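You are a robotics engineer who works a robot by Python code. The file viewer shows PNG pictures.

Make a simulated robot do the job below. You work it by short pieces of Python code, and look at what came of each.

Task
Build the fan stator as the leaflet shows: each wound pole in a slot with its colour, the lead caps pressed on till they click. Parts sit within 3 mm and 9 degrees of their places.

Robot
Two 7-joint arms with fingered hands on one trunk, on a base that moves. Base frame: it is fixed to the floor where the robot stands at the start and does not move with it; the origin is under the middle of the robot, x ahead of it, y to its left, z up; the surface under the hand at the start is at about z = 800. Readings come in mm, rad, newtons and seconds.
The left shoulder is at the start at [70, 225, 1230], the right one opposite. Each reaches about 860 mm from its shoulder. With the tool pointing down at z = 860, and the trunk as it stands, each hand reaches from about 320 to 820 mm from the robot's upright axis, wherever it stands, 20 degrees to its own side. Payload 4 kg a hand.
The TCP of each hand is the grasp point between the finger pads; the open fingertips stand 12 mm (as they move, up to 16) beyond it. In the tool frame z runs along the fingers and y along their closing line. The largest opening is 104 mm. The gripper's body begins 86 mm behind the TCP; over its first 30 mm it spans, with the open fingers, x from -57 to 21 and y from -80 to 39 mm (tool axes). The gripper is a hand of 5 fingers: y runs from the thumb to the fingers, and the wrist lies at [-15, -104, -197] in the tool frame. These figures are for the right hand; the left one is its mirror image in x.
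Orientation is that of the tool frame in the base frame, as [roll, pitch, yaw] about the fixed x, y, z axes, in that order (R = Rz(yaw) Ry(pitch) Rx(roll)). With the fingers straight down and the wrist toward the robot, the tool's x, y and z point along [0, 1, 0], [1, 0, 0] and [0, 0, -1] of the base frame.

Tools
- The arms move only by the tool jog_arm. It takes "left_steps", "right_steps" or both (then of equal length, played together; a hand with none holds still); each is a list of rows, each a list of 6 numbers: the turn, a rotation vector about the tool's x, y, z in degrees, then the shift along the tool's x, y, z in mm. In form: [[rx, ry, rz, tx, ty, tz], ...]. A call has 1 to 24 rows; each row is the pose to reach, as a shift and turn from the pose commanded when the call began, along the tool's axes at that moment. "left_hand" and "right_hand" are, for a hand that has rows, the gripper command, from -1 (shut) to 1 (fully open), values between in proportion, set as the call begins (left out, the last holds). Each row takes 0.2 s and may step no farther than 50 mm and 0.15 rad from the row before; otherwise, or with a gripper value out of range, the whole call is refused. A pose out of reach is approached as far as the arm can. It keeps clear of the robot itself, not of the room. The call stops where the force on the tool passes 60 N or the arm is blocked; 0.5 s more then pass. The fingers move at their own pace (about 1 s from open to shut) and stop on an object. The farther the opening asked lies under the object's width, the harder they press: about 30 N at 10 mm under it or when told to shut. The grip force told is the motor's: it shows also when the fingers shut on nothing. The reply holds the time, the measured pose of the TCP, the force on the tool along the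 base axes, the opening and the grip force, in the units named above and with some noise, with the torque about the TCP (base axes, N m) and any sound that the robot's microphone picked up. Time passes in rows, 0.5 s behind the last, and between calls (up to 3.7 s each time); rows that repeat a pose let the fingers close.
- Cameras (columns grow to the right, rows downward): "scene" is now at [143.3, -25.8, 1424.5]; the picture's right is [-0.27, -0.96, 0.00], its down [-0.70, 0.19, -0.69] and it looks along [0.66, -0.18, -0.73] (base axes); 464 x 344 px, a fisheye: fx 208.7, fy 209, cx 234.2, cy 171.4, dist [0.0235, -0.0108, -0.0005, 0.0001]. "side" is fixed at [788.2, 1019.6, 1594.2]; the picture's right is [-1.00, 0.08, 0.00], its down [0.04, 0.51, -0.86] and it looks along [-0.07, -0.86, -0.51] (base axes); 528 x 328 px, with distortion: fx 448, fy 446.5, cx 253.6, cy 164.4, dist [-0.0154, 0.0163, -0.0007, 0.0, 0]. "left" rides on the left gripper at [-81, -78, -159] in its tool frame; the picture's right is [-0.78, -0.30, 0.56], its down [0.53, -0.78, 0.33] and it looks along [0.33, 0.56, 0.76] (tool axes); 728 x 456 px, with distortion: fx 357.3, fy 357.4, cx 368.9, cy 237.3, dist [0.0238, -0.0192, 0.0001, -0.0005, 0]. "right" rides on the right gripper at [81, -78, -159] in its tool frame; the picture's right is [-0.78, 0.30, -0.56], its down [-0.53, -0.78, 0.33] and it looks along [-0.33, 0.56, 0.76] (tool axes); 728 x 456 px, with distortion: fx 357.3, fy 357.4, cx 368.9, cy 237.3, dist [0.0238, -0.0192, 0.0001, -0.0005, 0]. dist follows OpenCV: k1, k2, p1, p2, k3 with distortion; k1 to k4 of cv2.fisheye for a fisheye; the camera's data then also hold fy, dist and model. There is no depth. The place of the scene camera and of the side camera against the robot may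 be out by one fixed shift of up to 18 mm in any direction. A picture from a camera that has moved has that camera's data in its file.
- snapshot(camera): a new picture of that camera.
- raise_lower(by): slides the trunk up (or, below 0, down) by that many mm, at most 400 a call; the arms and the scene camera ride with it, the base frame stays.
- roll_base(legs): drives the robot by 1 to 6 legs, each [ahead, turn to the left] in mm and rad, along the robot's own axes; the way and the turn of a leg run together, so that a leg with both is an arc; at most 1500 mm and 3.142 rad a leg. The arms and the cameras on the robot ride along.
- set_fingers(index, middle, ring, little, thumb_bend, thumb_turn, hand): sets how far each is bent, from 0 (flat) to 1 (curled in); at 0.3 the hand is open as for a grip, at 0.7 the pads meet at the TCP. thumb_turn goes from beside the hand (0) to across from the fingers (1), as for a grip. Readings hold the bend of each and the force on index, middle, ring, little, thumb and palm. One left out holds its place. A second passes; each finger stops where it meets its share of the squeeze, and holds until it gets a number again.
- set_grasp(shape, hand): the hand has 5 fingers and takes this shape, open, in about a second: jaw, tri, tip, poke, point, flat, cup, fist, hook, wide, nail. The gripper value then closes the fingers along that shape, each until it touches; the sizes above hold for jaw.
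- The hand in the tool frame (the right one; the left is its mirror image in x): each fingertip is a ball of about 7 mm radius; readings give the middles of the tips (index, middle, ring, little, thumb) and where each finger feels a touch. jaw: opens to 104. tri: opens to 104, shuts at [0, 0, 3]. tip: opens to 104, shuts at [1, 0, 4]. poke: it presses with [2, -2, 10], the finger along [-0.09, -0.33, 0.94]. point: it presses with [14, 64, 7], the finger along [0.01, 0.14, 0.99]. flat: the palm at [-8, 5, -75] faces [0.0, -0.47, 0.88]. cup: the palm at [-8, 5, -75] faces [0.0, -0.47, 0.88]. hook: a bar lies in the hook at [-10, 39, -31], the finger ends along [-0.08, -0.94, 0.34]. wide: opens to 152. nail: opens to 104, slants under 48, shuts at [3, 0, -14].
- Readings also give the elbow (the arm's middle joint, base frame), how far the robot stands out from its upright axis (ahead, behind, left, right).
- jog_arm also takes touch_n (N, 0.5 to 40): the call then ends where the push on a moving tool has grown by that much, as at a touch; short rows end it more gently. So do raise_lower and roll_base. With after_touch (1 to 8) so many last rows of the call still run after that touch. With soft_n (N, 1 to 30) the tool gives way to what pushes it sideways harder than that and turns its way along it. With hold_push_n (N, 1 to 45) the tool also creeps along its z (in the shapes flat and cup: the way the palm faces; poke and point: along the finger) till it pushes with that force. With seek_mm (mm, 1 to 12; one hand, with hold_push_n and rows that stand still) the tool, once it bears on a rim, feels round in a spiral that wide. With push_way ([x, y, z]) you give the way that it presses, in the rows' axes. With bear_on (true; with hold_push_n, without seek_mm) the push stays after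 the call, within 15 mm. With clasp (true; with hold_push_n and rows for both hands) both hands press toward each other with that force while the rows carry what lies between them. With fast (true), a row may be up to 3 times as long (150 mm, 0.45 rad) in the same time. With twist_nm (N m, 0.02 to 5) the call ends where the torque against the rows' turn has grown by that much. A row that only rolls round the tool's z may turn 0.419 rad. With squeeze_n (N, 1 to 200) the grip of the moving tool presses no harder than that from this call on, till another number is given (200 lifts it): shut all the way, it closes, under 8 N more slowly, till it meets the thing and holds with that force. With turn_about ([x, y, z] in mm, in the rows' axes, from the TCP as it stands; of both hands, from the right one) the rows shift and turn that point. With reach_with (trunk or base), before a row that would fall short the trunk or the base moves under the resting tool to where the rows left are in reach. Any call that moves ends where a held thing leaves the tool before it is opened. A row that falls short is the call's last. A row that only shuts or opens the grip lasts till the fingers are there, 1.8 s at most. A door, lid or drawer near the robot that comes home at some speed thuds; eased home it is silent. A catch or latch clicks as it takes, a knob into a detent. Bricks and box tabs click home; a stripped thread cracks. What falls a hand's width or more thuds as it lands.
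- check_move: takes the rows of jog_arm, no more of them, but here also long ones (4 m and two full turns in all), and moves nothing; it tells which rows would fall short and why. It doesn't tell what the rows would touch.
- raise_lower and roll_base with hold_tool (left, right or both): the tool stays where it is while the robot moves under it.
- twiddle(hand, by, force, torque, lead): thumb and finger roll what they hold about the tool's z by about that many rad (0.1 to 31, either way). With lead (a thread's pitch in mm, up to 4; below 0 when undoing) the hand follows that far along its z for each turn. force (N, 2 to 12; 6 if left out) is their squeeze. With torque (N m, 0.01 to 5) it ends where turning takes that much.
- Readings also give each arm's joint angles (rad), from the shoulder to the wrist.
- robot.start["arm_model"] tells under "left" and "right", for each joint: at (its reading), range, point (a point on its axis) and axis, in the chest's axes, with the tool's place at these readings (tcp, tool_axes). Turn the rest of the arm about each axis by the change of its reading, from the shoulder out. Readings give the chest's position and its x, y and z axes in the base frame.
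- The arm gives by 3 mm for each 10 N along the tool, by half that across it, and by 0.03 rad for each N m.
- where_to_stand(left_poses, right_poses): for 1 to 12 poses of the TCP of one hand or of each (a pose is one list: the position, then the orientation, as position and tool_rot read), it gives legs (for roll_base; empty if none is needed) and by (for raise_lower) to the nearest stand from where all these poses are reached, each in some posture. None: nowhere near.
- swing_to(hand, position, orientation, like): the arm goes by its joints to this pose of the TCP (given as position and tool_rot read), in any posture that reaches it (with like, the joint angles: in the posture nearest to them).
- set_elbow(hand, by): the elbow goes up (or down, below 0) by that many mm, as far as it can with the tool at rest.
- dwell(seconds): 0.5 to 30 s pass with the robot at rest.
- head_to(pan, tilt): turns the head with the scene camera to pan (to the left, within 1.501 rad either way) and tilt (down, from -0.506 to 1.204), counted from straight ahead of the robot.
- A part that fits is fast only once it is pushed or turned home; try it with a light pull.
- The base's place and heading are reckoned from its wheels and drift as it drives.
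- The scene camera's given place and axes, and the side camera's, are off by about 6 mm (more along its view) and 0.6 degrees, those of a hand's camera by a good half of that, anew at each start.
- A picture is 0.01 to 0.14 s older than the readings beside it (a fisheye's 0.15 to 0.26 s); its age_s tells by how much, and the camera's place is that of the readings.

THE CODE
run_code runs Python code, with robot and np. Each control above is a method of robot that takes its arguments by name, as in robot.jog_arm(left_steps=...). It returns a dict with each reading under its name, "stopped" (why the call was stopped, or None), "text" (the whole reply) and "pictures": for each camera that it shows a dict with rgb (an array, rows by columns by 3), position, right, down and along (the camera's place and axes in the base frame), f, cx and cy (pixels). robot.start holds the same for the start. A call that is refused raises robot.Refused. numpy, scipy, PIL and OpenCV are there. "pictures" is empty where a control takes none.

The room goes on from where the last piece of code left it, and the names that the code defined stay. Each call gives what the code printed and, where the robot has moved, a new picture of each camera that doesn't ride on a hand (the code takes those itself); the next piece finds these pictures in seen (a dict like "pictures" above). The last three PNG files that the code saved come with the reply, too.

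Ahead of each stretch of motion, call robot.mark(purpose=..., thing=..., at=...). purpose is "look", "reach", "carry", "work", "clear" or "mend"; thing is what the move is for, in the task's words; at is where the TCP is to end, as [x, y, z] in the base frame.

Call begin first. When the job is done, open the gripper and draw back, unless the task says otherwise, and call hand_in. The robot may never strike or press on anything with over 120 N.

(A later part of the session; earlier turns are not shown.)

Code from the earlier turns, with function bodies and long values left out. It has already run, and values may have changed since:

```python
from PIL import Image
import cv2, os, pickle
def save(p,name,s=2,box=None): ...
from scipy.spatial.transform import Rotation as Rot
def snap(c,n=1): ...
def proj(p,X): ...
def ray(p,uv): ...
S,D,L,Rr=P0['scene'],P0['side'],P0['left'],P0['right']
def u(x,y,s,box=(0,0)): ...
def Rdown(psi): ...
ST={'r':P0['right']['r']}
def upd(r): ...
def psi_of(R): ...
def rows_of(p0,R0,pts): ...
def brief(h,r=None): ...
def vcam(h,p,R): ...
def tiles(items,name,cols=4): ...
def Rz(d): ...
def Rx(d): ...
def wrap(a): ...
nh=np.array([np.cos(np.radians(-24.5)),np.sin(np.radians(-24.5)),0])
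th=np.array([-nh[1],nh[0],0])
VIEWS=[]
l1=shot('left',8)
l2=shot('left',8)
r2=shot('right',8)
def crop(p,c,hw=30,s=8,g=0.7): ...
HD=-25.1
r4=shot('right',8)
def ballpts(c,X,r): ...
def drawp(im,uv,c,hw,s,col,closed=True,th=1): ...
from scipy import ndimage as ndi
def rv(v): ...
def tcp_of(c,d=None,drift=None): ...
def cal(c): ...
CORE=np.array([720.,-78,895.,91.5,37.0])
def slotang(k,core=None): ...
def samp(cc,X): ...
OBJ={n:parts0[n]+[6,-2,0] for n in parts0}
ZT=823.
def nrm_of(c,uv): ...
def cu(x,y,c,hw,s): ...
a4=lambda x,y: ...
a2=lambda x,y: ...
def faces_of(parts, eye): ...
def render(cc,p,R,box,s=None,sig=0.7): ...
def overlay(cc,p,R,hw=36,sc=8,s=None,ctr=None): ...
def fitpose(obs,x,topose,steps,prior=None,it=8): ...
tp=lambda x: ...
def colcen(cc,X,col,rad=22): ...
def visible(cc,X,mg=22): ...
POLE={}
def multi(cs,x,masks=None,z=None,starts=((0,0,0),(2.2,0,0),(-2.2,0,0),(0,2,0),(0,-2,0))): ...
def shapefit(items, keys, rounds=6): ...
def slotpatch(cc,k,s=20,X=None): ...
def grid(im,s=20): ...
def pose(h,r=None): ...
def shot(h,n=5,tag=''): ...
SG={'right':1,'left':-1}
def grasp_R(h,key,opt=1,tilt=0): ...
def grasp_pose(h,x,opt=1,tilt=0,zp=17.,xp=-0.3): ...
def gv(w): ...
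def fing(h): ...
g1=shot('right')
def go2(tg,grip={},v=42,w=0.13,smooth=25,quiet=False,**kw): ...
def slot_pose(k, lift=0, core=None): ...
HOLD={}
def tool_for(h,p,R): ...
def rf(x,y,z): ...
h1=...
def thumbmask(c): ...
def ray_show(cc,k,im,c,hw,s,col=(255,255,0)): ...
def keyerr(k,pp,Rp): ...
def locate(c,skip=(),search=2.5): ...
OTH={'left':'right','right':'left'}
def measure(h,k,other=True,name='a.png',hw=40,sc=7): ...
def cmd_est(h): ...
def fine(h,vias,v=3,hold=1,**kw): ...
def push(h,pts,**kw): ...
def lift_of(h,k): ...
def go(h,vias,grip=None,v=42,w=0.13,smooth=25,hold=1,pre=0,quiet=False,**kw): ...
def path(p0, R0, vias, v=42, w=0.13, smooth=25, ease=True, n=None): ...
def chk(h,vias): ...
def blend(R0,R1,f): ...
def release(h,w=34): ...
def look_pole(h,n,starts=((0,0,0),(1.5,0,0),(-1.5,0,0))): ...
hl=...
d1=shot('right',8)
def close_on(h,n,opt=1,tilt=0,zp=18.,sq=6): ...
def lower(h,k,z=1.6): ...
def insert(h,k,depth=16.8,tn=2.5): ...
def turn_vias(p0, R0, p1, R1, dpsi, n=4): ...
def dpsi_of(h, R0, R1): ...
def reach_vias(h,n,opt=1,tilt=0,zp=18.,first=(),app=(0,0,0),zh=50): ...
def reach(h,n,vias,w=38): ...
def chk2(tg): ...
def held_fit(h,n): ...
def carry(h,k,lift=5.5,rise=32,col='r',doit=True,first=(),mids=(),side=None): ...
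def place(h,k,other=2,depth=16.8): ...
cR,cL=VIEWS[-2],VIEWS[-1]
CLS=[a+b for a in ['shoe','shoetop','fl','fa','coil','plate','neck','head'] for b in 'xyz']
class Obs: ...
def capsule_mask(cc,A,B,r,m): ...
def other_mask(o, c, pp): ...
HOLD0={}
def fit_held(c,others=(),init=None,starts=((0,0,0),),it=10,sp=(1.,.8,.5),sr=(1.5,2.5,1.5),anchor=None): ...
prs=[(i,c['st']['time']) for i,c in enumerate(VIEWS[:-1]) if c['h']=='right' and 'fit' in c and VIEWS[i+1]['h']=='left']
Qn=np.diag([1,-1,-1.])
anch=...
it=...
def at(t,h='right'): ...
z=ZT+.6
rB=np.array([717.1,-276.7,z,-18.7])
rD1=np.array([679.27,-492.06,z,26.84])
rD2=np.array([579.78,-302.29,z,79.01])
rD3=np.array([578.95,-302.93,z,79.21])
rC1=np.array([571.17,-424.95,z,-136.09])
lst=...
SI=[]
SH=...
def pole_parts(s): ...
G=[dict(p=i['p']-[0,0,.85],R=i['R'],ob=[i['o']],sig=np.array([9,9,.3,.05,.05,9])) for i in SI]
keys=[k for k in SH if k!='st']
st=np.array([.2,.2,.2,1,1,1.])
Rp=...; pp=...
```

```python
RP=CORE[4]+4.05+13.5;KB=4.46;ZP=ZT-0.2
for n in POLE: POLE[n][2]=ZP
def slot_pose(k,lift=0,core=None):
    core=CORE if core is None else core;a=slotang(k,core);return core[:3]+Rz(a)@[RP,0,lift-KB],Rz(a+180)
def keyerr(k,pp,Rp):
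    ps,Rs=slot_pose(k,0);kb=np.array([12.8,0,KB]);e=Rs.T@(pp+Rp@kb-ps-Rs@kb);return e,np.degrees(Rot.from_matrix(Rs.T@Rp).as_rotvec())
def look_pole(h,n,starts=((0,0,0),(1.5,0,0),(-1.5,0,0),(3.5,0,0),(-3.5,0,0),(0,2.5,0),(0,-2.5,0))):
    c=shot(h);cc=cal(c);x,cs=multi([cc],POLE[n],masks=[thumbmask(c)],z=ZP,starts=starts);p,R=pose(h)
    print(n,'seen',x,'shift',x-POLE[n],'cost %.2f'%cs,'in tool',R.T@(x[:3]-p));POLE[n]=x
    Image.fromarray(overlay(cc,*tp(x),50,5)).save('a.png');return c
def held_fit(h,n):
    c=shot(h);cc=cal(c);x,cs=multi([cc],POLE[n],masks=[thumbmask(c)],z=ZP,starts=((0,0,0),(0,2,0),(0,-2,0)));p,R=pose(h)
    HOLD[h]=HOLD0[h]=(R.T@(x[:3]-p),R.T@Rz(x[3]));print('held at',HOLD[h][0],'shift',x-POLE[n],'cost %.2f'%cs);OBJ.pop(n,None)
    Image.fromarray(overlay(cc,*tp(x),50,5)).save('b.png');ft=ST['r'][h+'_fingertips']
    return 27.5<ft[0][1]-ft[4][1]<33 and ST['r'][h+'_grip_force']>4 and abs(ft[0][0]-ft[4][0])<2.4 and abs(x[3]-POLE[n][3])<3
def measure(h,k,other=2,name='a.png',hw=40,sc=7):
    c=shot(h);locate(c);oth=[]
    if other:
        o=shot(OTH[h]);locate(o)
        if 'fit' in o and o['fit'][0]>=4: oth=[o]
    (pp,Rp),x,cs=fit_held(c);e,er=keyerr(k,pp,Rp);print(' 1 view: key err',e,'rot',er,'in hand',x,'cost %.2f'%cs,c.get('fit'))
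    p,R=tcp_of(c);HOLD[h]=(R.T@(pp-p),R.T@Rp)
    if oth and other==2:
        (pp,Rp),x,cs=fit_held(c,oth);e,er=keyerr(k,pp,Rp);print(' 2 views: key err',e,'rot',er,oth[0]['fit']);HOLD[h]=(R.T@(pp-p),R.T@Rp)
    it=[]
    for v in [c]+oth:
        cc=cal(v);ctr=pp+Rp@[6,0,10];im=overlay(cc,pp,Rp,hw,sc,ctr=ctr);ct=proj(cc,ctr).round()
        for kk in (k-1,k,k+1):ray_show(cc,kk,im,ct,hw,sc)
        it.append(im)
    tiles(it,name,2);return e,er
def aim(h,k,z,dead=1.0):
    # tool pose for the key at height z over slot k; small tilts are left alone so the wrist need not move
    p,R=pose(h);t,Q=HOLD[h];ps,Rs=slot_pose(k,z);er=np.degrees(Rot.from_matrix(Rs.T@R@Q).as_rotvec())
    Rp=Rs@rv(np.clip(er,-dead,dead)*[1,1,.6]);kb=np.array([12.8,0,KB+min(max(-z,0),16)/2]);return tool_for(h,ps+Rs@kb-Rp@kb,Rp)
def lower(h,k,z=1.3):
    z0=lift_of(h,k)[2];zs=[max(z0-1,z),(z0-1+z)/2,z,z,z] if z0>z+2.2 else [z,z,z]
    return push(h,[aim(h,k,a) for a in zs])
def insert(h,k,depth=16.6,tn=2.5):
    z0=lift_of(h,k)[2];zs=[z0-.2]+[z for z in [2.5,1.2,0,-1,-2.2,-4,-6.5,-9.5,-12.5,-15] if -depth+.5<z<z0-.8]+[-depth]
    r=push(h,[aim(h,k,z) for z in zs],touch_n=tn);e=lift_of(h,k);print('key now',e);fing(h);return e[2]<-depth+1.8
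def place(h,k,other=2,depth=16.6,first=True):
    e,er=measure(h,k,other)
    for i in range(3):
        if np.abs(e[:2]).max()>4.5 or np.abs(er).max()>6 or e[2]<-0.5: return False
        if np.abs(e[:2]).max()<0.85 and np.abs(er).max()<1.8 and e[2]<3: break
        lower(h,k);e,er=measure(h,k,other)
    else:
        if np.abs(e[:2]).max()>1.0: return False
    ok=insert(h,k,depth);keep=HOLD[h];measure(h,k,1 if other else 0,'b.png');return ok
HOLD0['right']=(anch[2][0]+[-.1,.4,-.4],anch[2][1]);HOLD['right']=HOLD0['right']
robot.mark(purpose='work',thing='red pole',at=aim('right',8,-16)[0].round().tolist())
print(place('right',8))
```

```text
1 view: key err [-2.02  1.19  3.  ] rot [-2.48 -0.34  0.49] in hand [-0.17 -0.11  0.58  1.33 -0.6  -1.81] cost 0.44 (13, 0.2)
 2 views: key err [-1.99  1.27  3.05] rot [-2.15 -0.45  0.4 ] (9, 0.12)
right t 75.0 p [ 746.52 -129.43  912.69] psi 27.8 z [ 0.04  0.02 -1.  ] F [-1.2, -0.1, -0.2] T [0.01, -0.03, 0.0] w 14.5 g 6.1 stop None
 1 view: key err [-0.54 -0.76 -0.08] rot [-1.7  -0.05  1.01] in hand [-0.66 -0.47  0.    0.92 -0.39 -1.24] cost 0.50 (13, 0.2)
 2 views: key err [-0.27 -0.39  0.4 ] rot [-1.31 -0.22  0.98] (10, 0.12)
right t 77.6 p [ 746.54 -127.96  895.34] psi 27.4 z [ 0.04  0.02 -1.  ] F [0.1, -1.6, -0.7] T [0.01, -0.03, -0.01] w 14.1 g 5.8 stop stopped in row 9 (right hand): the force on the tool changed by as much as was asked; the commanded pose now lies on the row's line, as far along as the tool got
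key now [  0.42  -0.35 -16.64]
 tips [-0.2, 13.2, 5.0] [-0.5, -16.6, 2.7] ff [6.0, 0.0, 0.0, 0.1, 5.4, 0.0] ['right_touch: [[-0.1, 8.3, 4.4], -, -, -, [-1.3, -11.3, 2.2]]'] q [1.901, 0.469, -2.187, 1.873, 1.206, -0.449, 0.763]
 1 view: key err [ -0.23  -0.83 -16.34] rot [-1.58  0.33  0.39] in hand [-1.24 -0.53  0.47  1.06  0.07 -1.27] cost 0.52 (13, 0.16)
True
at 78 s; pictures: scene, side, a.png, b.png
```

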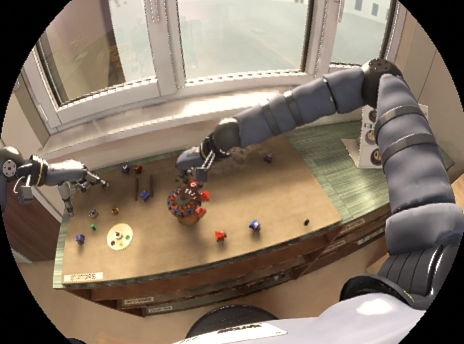

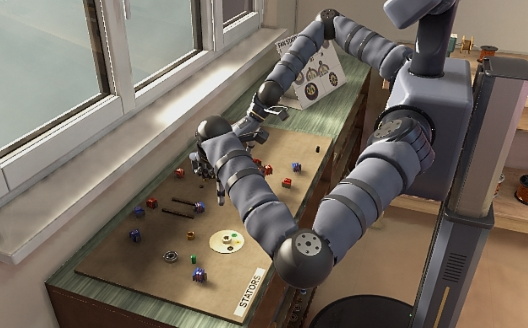

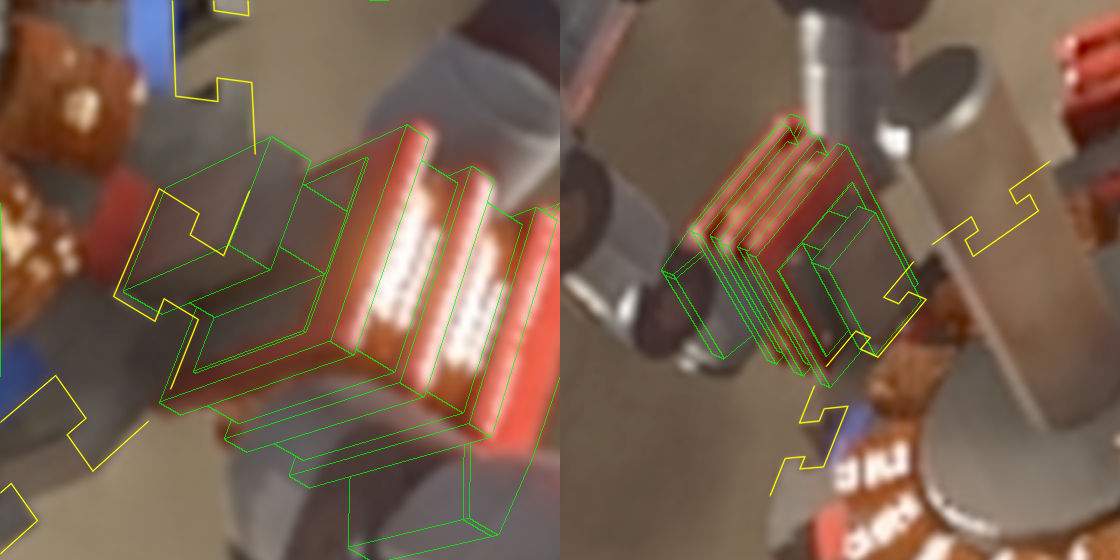

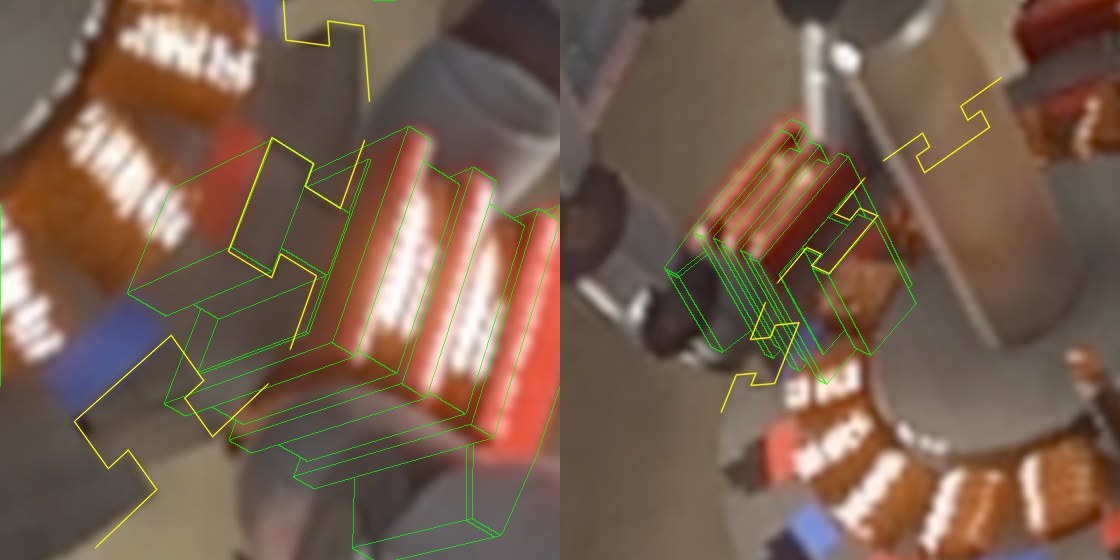

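```python
def sill_pts(c,uvs,n):
    cc=cal(c);o=[]
    for uv in uvs:
        d=ray(cc,u(*uv,2));t=(n-cc['position']@nh)/(d@nh);o.append(round((cc['position']+t*d)[2]))
    return o
for n in (950,960,970,980,990):
    print(n,'lower',sill_pts(l2,[(700,362),(1100,40)],n),sill_pts(d1,[(800,35),(1400,440)],n),sill_pts(hl,[(500,110),(410,370)],n),'upper',sill_pts(l2,[(700,325),(1000,105)],n),sill_pts(d1,[(950,45),(1400,410)],n),sill_pts(hl,[(485,40),(390,330)],n))
def handpts(h):
    P_=[(x,y,z) for x in(-48,12) for y in(-35,45) for z in(-60,-25)]+[(x,y,z) for x in(-58,24) for y in(-80,42) for z in(-60,-86,-116)]+[(x,y,z) for x in(-58,28) for y in(-105,5) for z in(-135,-155)]+[(x,y,z) for x in(-62,32) for y in(-150,-45) for z in(-175,-215)]+[(x,y,z) for x in(55,112) for y in(-110,-50) for z in(-140,-195)]+[(x,y,10) for x in(-8,8) for y in(-36,36)]
    P_=np.array(P_,float);P_[:,0]*=SG[h];return P_
def sill_gap(h,vias,nS=960,z0=950,z1=985):
    g=1e9
    for p,R in path(*pose(h),vias,20,.1,18):
        X=p+handpts(h)@R.T;X=np.vstack([X,(X[:,None]+X[None]).reshape(-1,3)/2]) ;dn=nS-X@nh;dz=np.maximum(np.maximum(z0-X[:,2],X[:,2]-z1),0)
        g=min(g,np.where(dn>0,np.hypot(dn,dz),np.where(dz>0,dz,dn)).min())
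    return round(g)
p,R=pose('right');ST_=dict(ST['r'])
for tl in (10,15,20):
    vias=reach_vias('right','rE',tilt=tl,first=[(p+[0,0,26],R),(p+[0,0,38]+Rz(slotang(8))@[40,0,0],R)],app=-25*nh,zh=45);print(tl,chk('right',vias),sill_gap('right',vias))
```

```text
950 lower [957, 958] [955, 939] [964, 965] upper [975, 965] [981, 961] [986, 982]
960 lower [948, 949] [949, 933] [960, 960] upper [966, 955] [976, 956] [982, 978]
970 lower [938, 939] [944, 927] [955, 955] upper [957, 946] [972, 950] [978, 973]
980 lower [928, 929] [938, 921] [950, 950] upper [948, 936] [968, 945] [974, 969]
990 lower [918, 920] [933, 915] [945, 946] upper [939, 927] [963, 940] [970, 965]
10 every row is in reach -5
15 every row is in reach 6
20 every row is in reach 14
at 78 s; pictures: scene, side
```

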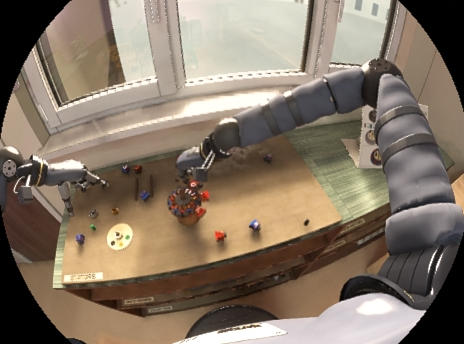

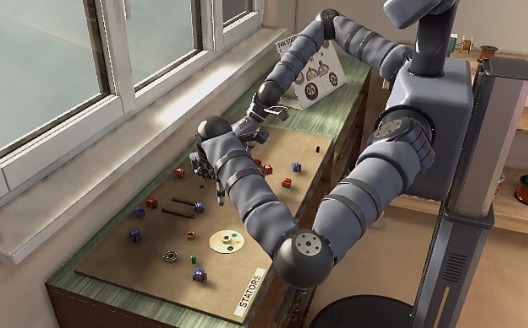

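```python
ns=np.arange(900,1060,0.5);zs=np.arange(1030,890,-0.5);NN,ZZ=np.meshgrid(ns,zs);ims=[]
for c,ts in [(l2,range(200,330,15)),(l1,range(180,330,15)),(d1,range(-100,0,12)),(hl,range(0,200,20)),(L,range(560,720,20))]:
    cc=cal(c);v=np.nanmean([samp(cc,NN[...,None]*nh+t*th+ZZ[...,None]*np.array([0,0,1.])) for t in ts],0);ims.append(np.nan_to_num(v).clip(0,255))
def gr(v):
    g=np.log(v.mean(2)+10).astype(np.float32);g=cv2.GaussianBlur(g,(0,0),1.2);m=np.hypot(cv2.Sobel(g,cv2.CV_32F,1,0),cv2.Sobel(g,cv2.CV_32F,0,1));return np.clip(m/0.25,0,1)**.7
cols=np.array([(255,0,0),(255,160,0),(0,255,0),(0,120,255),(255,0,255)]);o=np.clip(sum(gr(v)[...,None]*c*0.6 for v,c in zip(ims,cols)),0,255).astype(np.uint8)
o=cv2.resize(o,None,fx=3,fy=3,interpolation=cv2.INTER_LINEAR)
for n in range(900,1060,20): cv2.putText(o,str(n),(int((n-900)*6),15),0,.5,(255,255,255));o[::8,int((n-900)*6)]=255
for z in range(900,1030,20): cv2.putText(o,str(z),(0,int((1030-z)*6)),0,.5,(255,255,255));o[int((1030-z)*6),::8]=255
Image.fromarray(o).save('a.png');tiles([v.astype(np.uint8) for v in ims],'b.png',5)
```

```text
code57:4: RuntimeWarning: Mean of empty slice
  cc=cal(c);v=np.nanmean([samp(cc,NN[...,None]*nh+t*th+ZZ[...,None]*np.array([0,0,1.])) for t in ts],0);ims.append(np.nan_to_num(v).clip(0,255))
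at 78 s; pictures: a.png, b.png
```

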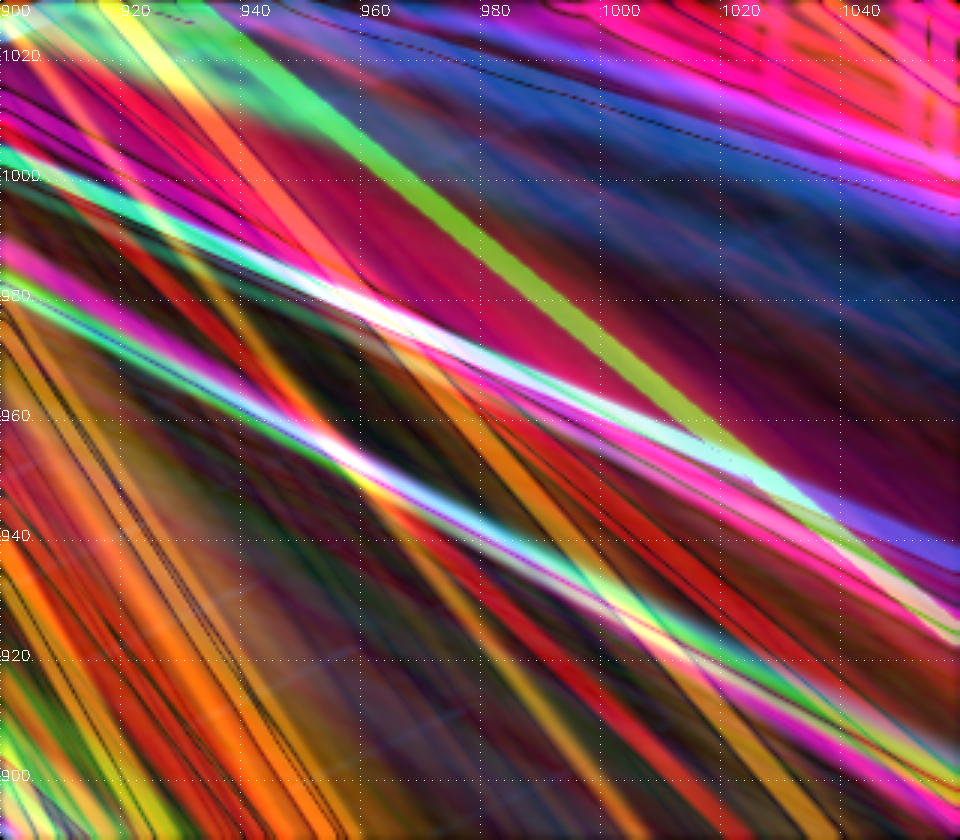

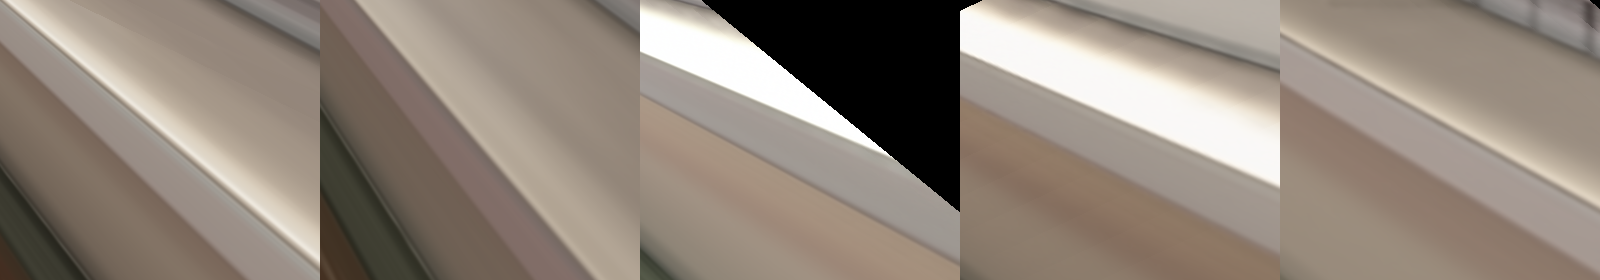

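```python
import functools
def sill_gap(h,vias,nS=957,z0=954,z1=980):
    g=1e9
    for p,R in path(*pose(h),vias,20,.1,18):
        X=p+handpts(h)@R.T;X=np.vstack([X,(X[:,None]+X[None]).reshape(-1,3)/2]) ;dn=nS-X@nh;dz=np.maximum(np.maximum(z0-X[:,2],X[:,2]-z1),0)
        g=min(g,np.where(dn>0,np.hypot(dn,dz),np.where(dz>0,dz,dn)).min())
    return round(g)
def reach_vias(h,n,opt=1,tilt=0,zp=18.8,first=(),app=(0,0,0),zh=50):
    pg,Rg=grasp_pose(h,POLE[n],opt,tilt,zp);p,R=first[-1][:2] if first else pose(h);app=np.array(app,float)
    return list(first)+turn_vias(p,R,pg+[0,0,zh]+app,Rg,dpsi_of(h,R,Rg))+[(pg+[0,0,20]+app*0.12,Rg,25),(pg,Rg,12)]
def close_on(h,n,opt=1,tilt=0,zp=18.8,sq=6):
    pg,Rg=grasp_pose(h,POLE[n],opt,tilt,zp);pg=pg+Rg@[0,0.9,0];p,R=pose(h);d=R.T@(pg-p);dy=abs(wrap(psi_of(R)-psi_of(Rg)))
    if (np.abs(d)>[1.1,1.6,1.0]).any() or dy>2: push(h,[(pg,Rg if dy>2 else R)]*2,grip=gv(27))
    upd(robot.jog_arm(**{h+'_steps':[[0]*6]*2,h+'_hand':-1},squeeze_n=sq));brief(h);fing(h)
    return held_fit(h,n)
release('right');p,R=pose('right')
vias=reach_vias('right','rE',tilt=18,first=[(p+[0,0,10]+Rz(slotang(8))@[40,0,0],R)],app=-35*nh,zh=40);print(sill_gap('right',vias))
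if reach('right','rE',vias): print(close_on('right','rE',tilt=18),ST['r']['right_elbow'])
```

```text
right t 80.0 p [ 746.8  -128.69  920.15] psi 27.4 z [ 0.05  0.02 -1.  ] F [0.3, 0.3, -0.7] T [-0.01, 0.01, 0.05] w 38.2 g 0.0 stop None
10
right t 82.7 p [ 877.27 -276.08  835.58] psi 72.0 z [ 0.29 -0.1  -0.95] F [0.1, -1.0, -0.9] T [0.02, 0.01, 0.02] w 40.9 g 0.1 stop None
rE seen [ 881.47 -276.81  812.62  161.74] shift [ 2.7  -0.99  0.   -0.35] cost 0.54 in tool [ 2.97  0.66 23.15]
right t 83.6 p [ 881.96 -275.21  833.38] psi 71.9 z [ 0.29 -0.1  -0.95] F [0.5, -0.4, 0.3] T [0.0, 0.01, -0.01] w 32.3 g 1.6 stop None
right t 85.3 p [ 882.21 -275.18  833.33] psi 71.9 z [ 0.29 -0.1  -0.95] F [0.4, -0.2, 0.6] T [0.01, -0.01, 0.01] w 18.9 g 6.0 stop None
 tips [0.5, 15.9, 4.7] [-0.3, -13.7, 1.6] ff [4.6, 0.1, 0.0, 0.1, 4.7, 0.1] ['right_touch: [[1.1, 11.3, 3.3], -, -, -, [0.8, -8.1, 3.6]]'] q [1.37, 0.29, -1.599, 0.707, 2.155, -0.983, -1.634]
held at [ 6.58  0.84 19.64] shift [ 0.73  2.47  0.   -0.04] cost 0.60
True [501.5, -338.1, 1090.4]
at 85 s; pictures: scene, side, a.png, b.png
```

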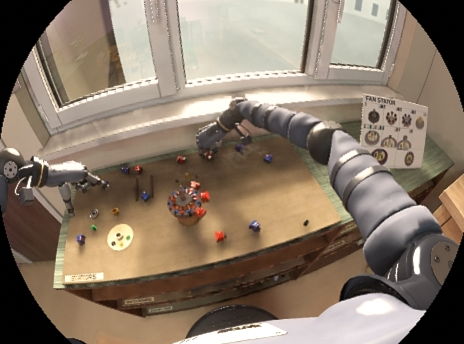

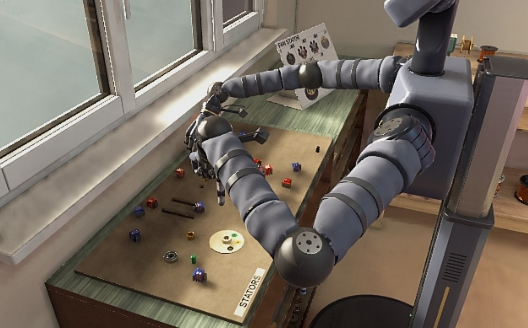

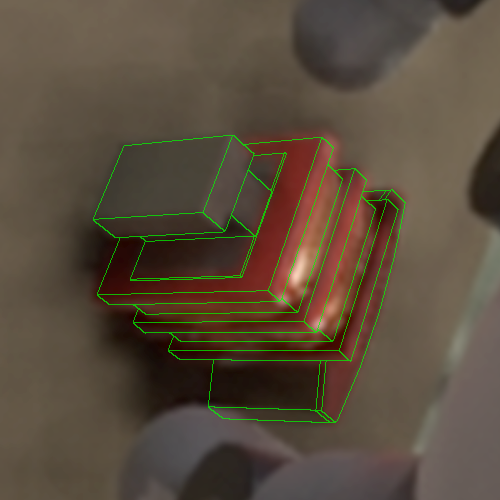

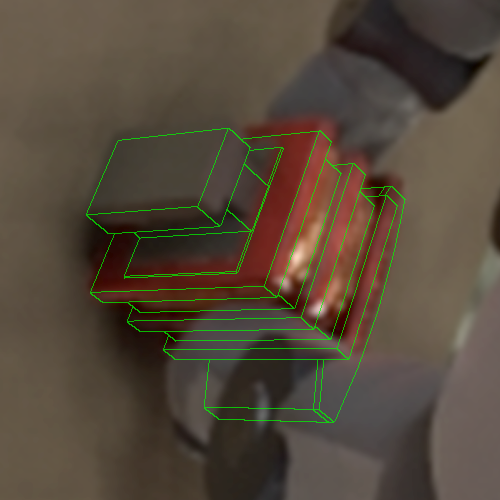

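```python
def refit_hold(h):
    c=VIEWS[-1];assert c['h']==h;p,R=tcp_of(c)
    (pp,Rp),x,cs=fit_held(c,sp=(1,1.5,.3),sr=(4,3,2),starts=((0,0,0),(0,1,0),(0,-1,0)));print('6dof',x,round(cs,2));HOLD[h]=HOLD0[h]=(R.T@(pp-p),R.T@Rp)
    Image.fromarray(overlay(cal(c),pp,Rp,50,5)).save('c.png');return x
x=refit_hold('right');p,R=pose('right')
if np.abs(x[3:]).max()<8:
    if carry('right',10,first=[(p+[0,0,12],R,12),(p+[0,0,45]-25*nh,R,25)],mids=[p+[0,0,90]-85*nh+50*th]): print(place('right',10))
```

```text
6dof [ 0.14 -1.21 -0.04 -0.22  0.36  0.43] 0.5
right t 88.2 p [774.74 -93.02 917.74] psi 77.9 z [ 0.29 -0.07 -0.95] F [-0.4, 0.8, -0.6] T [-0.03, 0.01, -0.02] w 18.9 g 6.0 stop None
 tips [0.5, 15.9, 4.7] [-0.3, -13.7, 1.6] ff [4.6, 0.0, 0.1, 0.1, 4.5, 0.0] ['right_touch: [[1.6, 11.0, 3.5], -, -, -, [-0.2, -8.2, 2.2]]'] q [1.684, 0.438, -1.834, 1.644, 1.904, -0.679, -0.855]
 1 view: key err [0.15 0.14 6.61] rot [ 0.69  0.61 -0.04] in hand [ 0.4   0.36  0.2   0.84  0.63 -0.08] cost 0.60 (11, 0.21)
 2 views: key err [0.29 0.2  6.56] rot [0.53 1.01 0.2 ] (8, 0.14)
right t 89.3 p [774.45 -91.85 912.13] psi 78.0 z [ 0.29 -0.07 -0.95] F [0.2, 0.4, -0.4] T [0.0, -0.01, 0.04] w 18.9 g 5.8 stop None
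 1 view: key err [-1.15 -1.21 -0.5 ] rot [0.64 4.42 0.74] in hand [-0.25 -0.22 -0.55  0.71  4.47  0.62] cost 0.60 (10, 0.22)
 2 views: key err [-0.87 -1.01 -0.32] rot [0.64 4.8  0.79] (8, 0.14)
right t 90.4 p [774.79 -93.25 912.53] psi 77.8 z [ 0.23 -0.05 -0.97] F [0.9, -0.3, -0.4] T [0.02, 0.0, 0.05] w 16.7 g 6.1 stop None
 1 view: key err [0.23 0.87 2.29] rot [-0.43  0.35 -0.  ] in hand [ 0.4   0.64  0.32 -0.28  4.26  0.17] cost 0.57 (10, 0.23)
 2 views: key err [0.3  0.91 2.35] rot [-0.56  0.25  0.18] (8, 0.12)
right t 91.0 p [775.24 -93.57 911.39] psi 77.7 z [ 0.23 -0.06 -0.97] F [0.4, 0.1, -1.0] T [-0.06, 0.0, 0.03] w 16.5 g 5.9 stop None
 1 view: key err [0.07 0.65 1.1 ] rot [-0.99 -0.37 -0.21] in hand [ 0.43  0.58  0.17 -0.91  3.49  0.03] cost 0.59 (11, 0.19)
 2 views: key err [0.11 0.67 1.11] rot [-1.   -0.42 -0.13] (8, 0.11)
right t 93.3 p [775.32 -92.05 894.3 ] psi 77.6 z [ 0.23 -0.06 -0.97] F [1.4, 0.4, -0.3] T [0.01, 0.0, 0.0] w 19.5 g 6.5 stop None
key now [  0.31  -0.13 -16.85]
 tips [0.5, 15.9, 4.7] [-0.2, -14.5, 2.3] ff [4.4, 0.0, 0.1, 0.0, 4.6, 0.1] ['right_touch: [[0.8, 10.8, 2.3], -, -, -, [0.1, -7.5, 1.6]]'] q [1.635, 0.408, -1.836, 1.576, 1.955, -0.709, -0.901]
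 1 view: key err [ -1.99  -0.45 -18.83] rot [0.81 4.56 0.65] in hand [-0.64 -0.03 -0.54  0.89  8.53  1.01] cost 0.91 (11, 0.21)
True
at 93 s; pictures: scene, side, c.png, a.png, b.png
```

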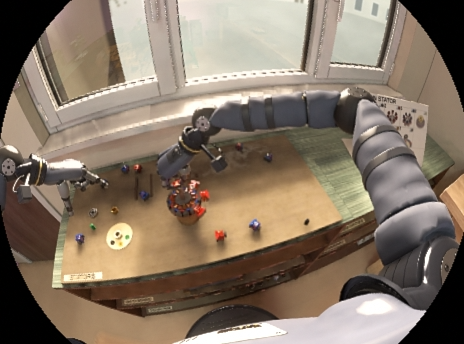

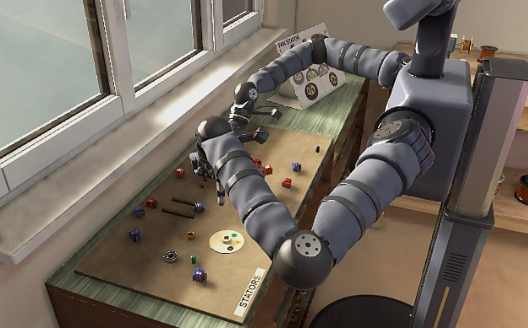

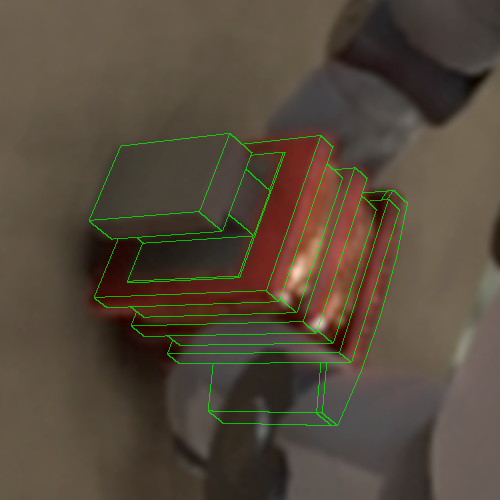

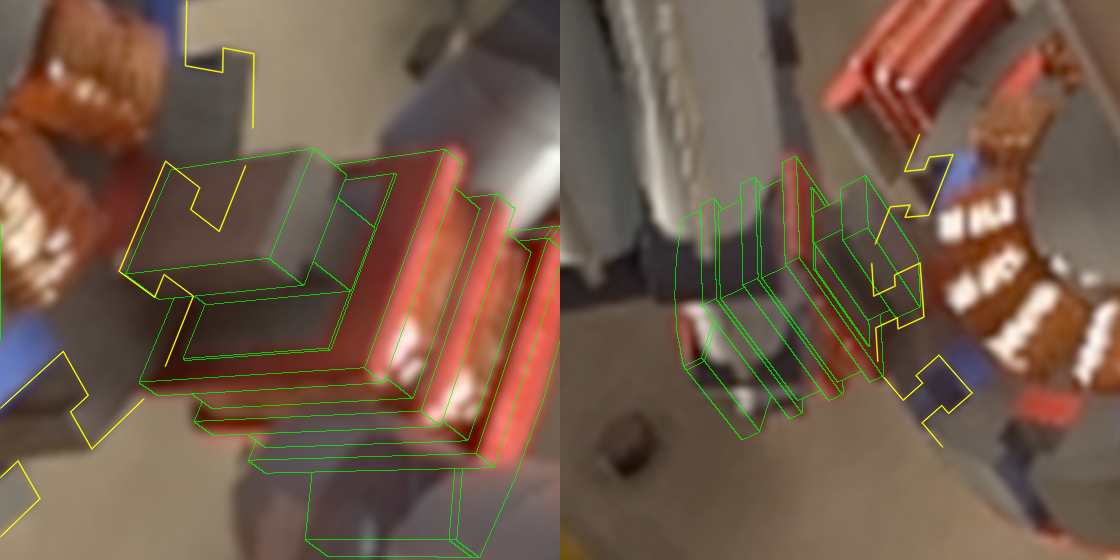

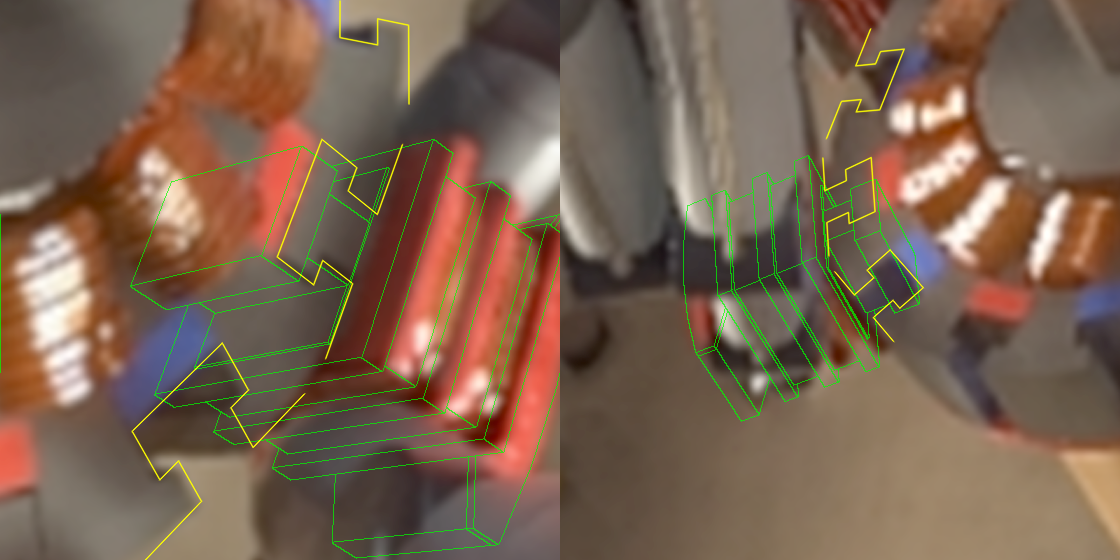

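```python
def go2(tg,grip={},v=42,w=0.13,smooth=18,quiet=False,delay={},**kw):
    P_={h:pose(h) for h in tg};pts={h:[P_[h]]*delay.get(h,0)+path(*P_[h],tg[h],v,w,smooth) for h in tg};N=max(len(q) for q in pts.values())+1
    for h in pts: pts[h]+=[pts[h][-1]]*(N-len(pts[h]))
    i=0
    while i<N:
        m=N-i;k=m if m<=24 else (m+1)//2 if m<=48 else 24
        a={h+'_steps':rows_of(*P_[h],pts[h][i:i+k]) for h in tg}
        if i==0:a.update({h+'_hand':g for h,g in grip.items()})
        r=upd(robot.jog_arm(**a,**kw));P_={h:pts[h][i+k-1] for h in tg};i+=k
        if r['stopped']:break
    if not quiet:
        for h in tg:brief(h)
    return r
def seated_view(h,k,other=True,name='b.png',lift=-16.2):
    it=[]
    for hh in [h]+([OTH[h]] if other else []):
        c=shot(hh,3);locate(c);cc=cal(c);pp,Rp=slot_pose(k,lift);ctr=pp+Rp@[6,0,18];ct=proj(cc,ctr).round();im=crop(cc,ct,40,6)
        for kk in (k-1,k,k+1):ray_show(cc,kk,im,ct,40,6)
        for x in (7.36,-7.36): drawp(im,proj(cc,pp+np.array([[x,-9.1,25],[x,9.1,25]])@Rp.T),ct,40,6,(0,255,0),False)
        it.append(im)
    tiles(it,name,2)
def place(h,k,other=2,depth=16.6):
    e,er=measure(h,k,other)
    for i in range(3):
        if np.abs(e[:2]).max()>4.5 or np.abs(er).max()>6 or e[2]<-0.8: return False
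        if np.abs(e[:2]).max()<0.95 and np.abs(er).max()<1.8 and e[2]<3: break
        lower(h,k);e,er=measure(h,k,other)
    else:
        if np.abs(e[:2]).max()>1.0: return False
    ok=insert(h,k,depth);seated_view(h,k,other,lift=-min(depth,16.2));return ok
def lower(h,k,z=1.6):
    z0=lift_of(h,k)[2];zs=[max(z0-1,z),(z0-1+z)/2,z,z,z] if z0>z+2.2 else [z,z,z];out=Rz(slotang(k))@[.25,0,0]
    return push(h,[(aim(h,k,a)[0]+out,aim(h,k,a)[1]) for a in zs])
PARKR=(rf(-5,-220,110),Rdown(HD+55));print(proj(vcam('right',*PARKR),[CORE[:3],rf(0,60,30)]))
release('right');p,R=pose('right');pl,Rl_=pose('left')
vr=[(p+[0,0,20]+Rz(slotang(10))@[25,-15,0],R),(rf(60,-110,100),blend(R,PARKR[1],.55)),PARKR]
vl=reach_vias('left','rA',first=[(rf(-110,90,65),Rdown(HD-20))])
t=chk2({'right':vr,'left':vl});print(t)
if t.startswith('every'):
    robot.mark(purpose='reach',thing='red pole',at=vl[-1][0].round().tolist())
    go2({'right':vr,'left':vl},{'left':gv(40)},delay={'left':2});fing('left');c=look_pole('left','rA');save(c,'b.png');o=shot('right');locate(o);save(o,'c.png')
```

```text
[[257.82  92.76]
 [260.03  16.48]]
right t 95.8 p [774.85 -92.11 920.89] psi 77.7 z [ 0.23 -0.06 -0.97] F [0.1, -0.3, 0.1] T [-0.02, -0.04, 0.02] w 36.6 g 0.1 stop None
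left hand would fall short: row 5, 6, 7 (row 5: joint 4 at its end (1 is at the shoulder); short by 39.0 mm and 0.122 rad; another posture of the arm reaches the last pose; with reach_with the robot looks for a place from which the rows are in reach)
at 96 s; pictures: scene, side
```

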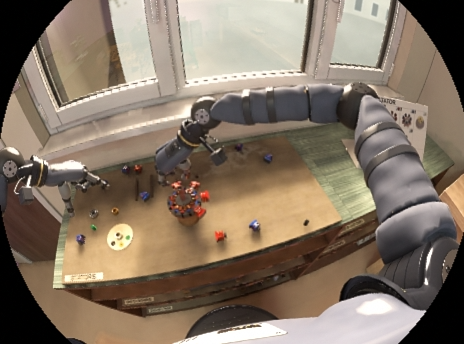

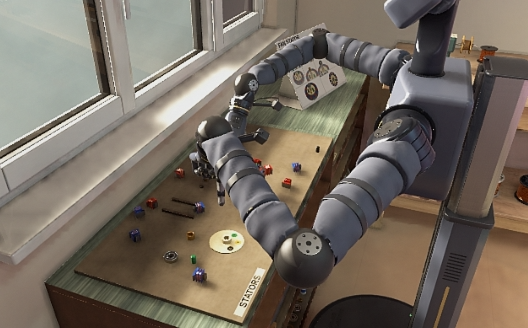

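```python
PARKR=(rf(0,-225,110),Rdown(HD+55)@Rx(-9));print(proj(vcam('right',*PARKR),[CORE[:3],rf(0,60,30)]))
vr=[(p+[0,0,20]+Rz(slotang(10))@[25,-15,0],R),(rf(60,-110,100),blend(R,PARKR[1],.55)),PARKR]
vl=reach_vias('left','rA',first=[(rf(-45,110,88),Rdown(HD-35)),(rf(-75,0,80),Rdown(HD-18))])
t=chk2({'right':vr,'left':vl});print(t)
if t.startswith('every'):
    robot.mark(purpose='reach',thing='red pole',at=vl[-1][0].round().tolist())
    go2({'right':vr,'left':vl},{'left':gv(40)},delay={'left':4});fing('left');c=look_pole('left','rA');save(c,'b.png',1.5);o=shot('right');locate(o);save(o,'c.png',1.5)
```

```text
[[233.35 116.8 ]
 [234.83  47.25]]
every row is in reach
right t 99.8 p [ 626.68 -280.01 1004.72] psi 29.9 z [ 0.14  0.08 -0.99] F [1.2, 0.4, 0.5] T [-0.03, -0.02, -0.01] w 36.6 g 0.1 stop None
left t 99.8 p [ 599.32 -106.77  834.48] psi -28.4 z [-0.  0. -1.] F [0.2, 0.1, 0.2] T [0.0, 0.02, 0.03] w 42.6 g 0.1 stop None
 tips [-1.4, 27.9, 4.5] [-0.8, -29.2, 3.2] ff [0.0, 0.0, 0.0, 0.0, 0.1, 0.0] [] q [1.281, 0.159, -1.758, 2.124, 0.6, -1.759, 1.895]
rA seen [ 602.23 -107.33  812.62 -118.49] shift [ 1.38 -0.17  0.   -0.37] cost 0.63 in tool [ 0.83  2.88 21.86]
at 100 s; pictures: scene, side, a.png, b.png, c.png
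```

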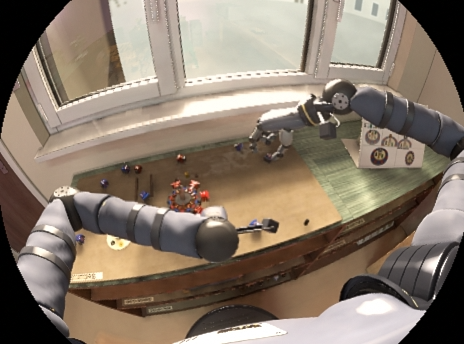

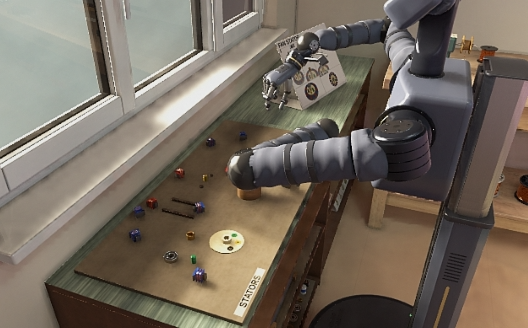

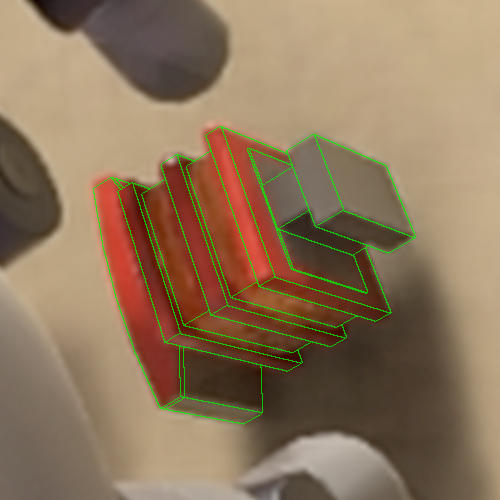

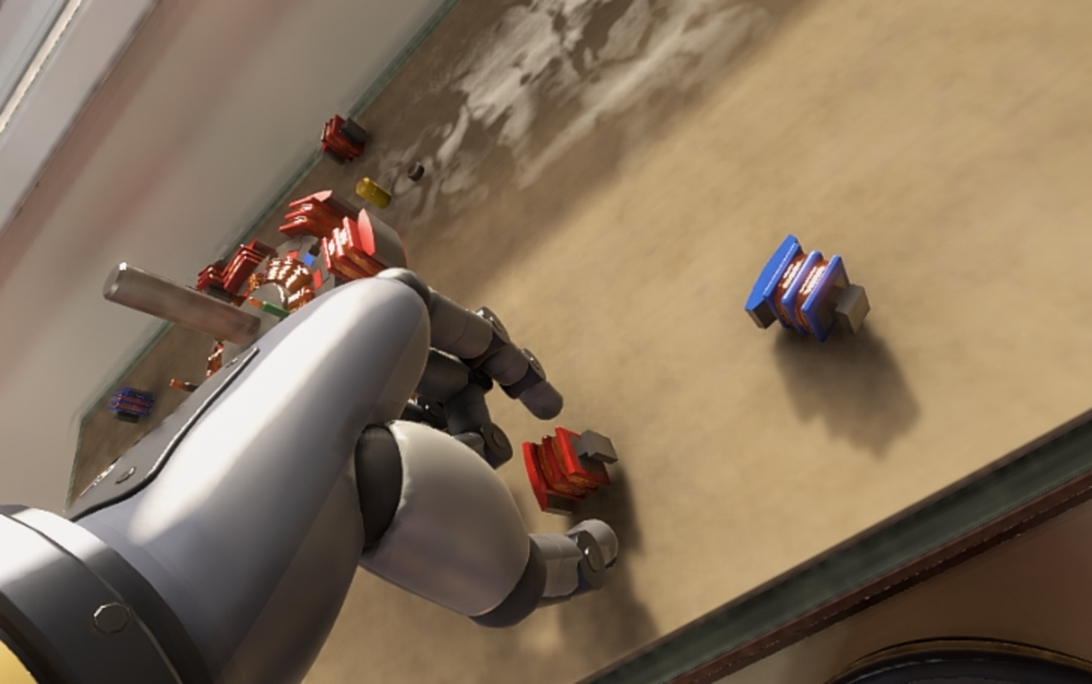

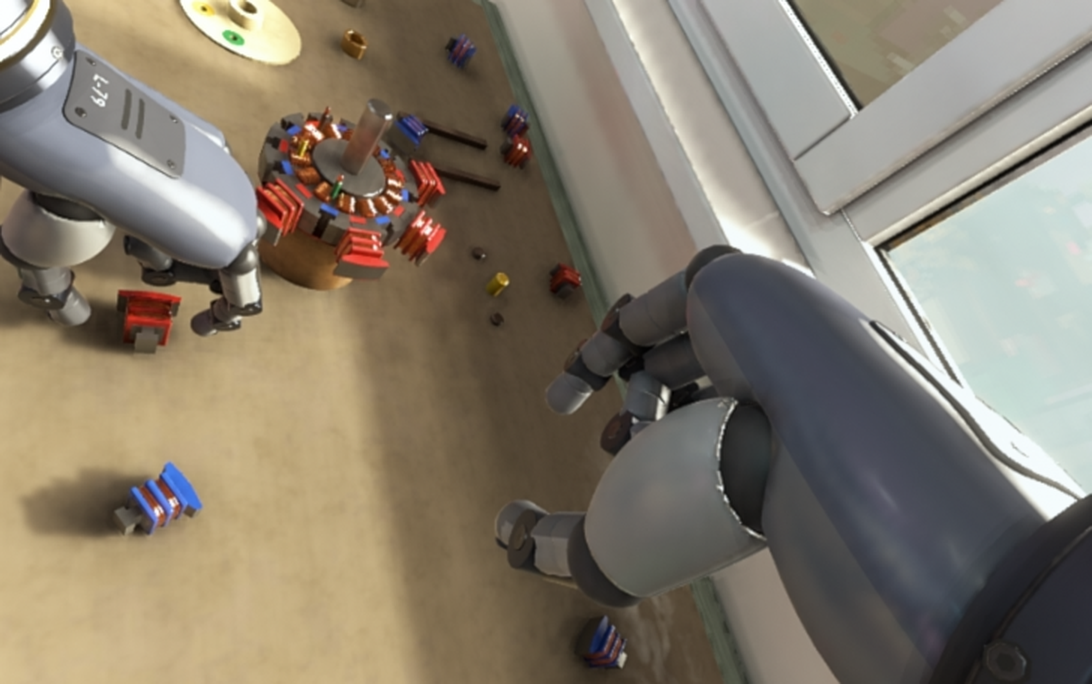

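```python
cL_=c;cR_=o;p,R=pose('left');cc=cal(cR_);ft=np.array(ST['r']['left_fingertips'])
pp,Rp=slot_pose(4,-16.2);print('shoe corners in left tool',[(R.T@(pp+Rp@[-13.5,y,z]-p)).round() for y in(-13,0,13) for z in(4,21)])
ct=np.array([130,160]);im=crop(cc,ct,90,6)
for k,rr in[(0,6.5),(4,8)]: drawp(im,ballpts(cc,p+R@ft[k],rr),ct,90,6,(0,255,0))
x2,cs=multi([cc],POLE['rA'],z=ZP);print(x2,POLE['rA'],cR_['fit'],cR_['d'])
sd=snap('side',6);sc=snap('scene',6);cl=cal(cL_);i2=crop(cl,(270,220),90,6)
for k,rr in[(0,6.5),(4,8)]: drawp(i2,ballpts(cl,p+R@ft[k],rr),(270,220),90,6,(0,255,0))
Image.fromarray(im).save('a.png');Image.fromarray(i2).save('b.png')
```

```text
shoe corners in left tool [array([ 27.,  52., -44.]), array([ 27.,  52., -61.]), array([ 37.,  43., -44.]), array([ 37.,  43., -61.]), array([ 46.,  35., -44.]), array([ 46.,  34., -61.])]
[ 602.05 -106.82  812.62 -117.82] [ 602.23 -107.33  812.62 -118.49] (9, 0.09) [-0.36 -0.12 -0.1   0.01  0.02  0.03]
at 100 s; pictures: a.png, b.png
```

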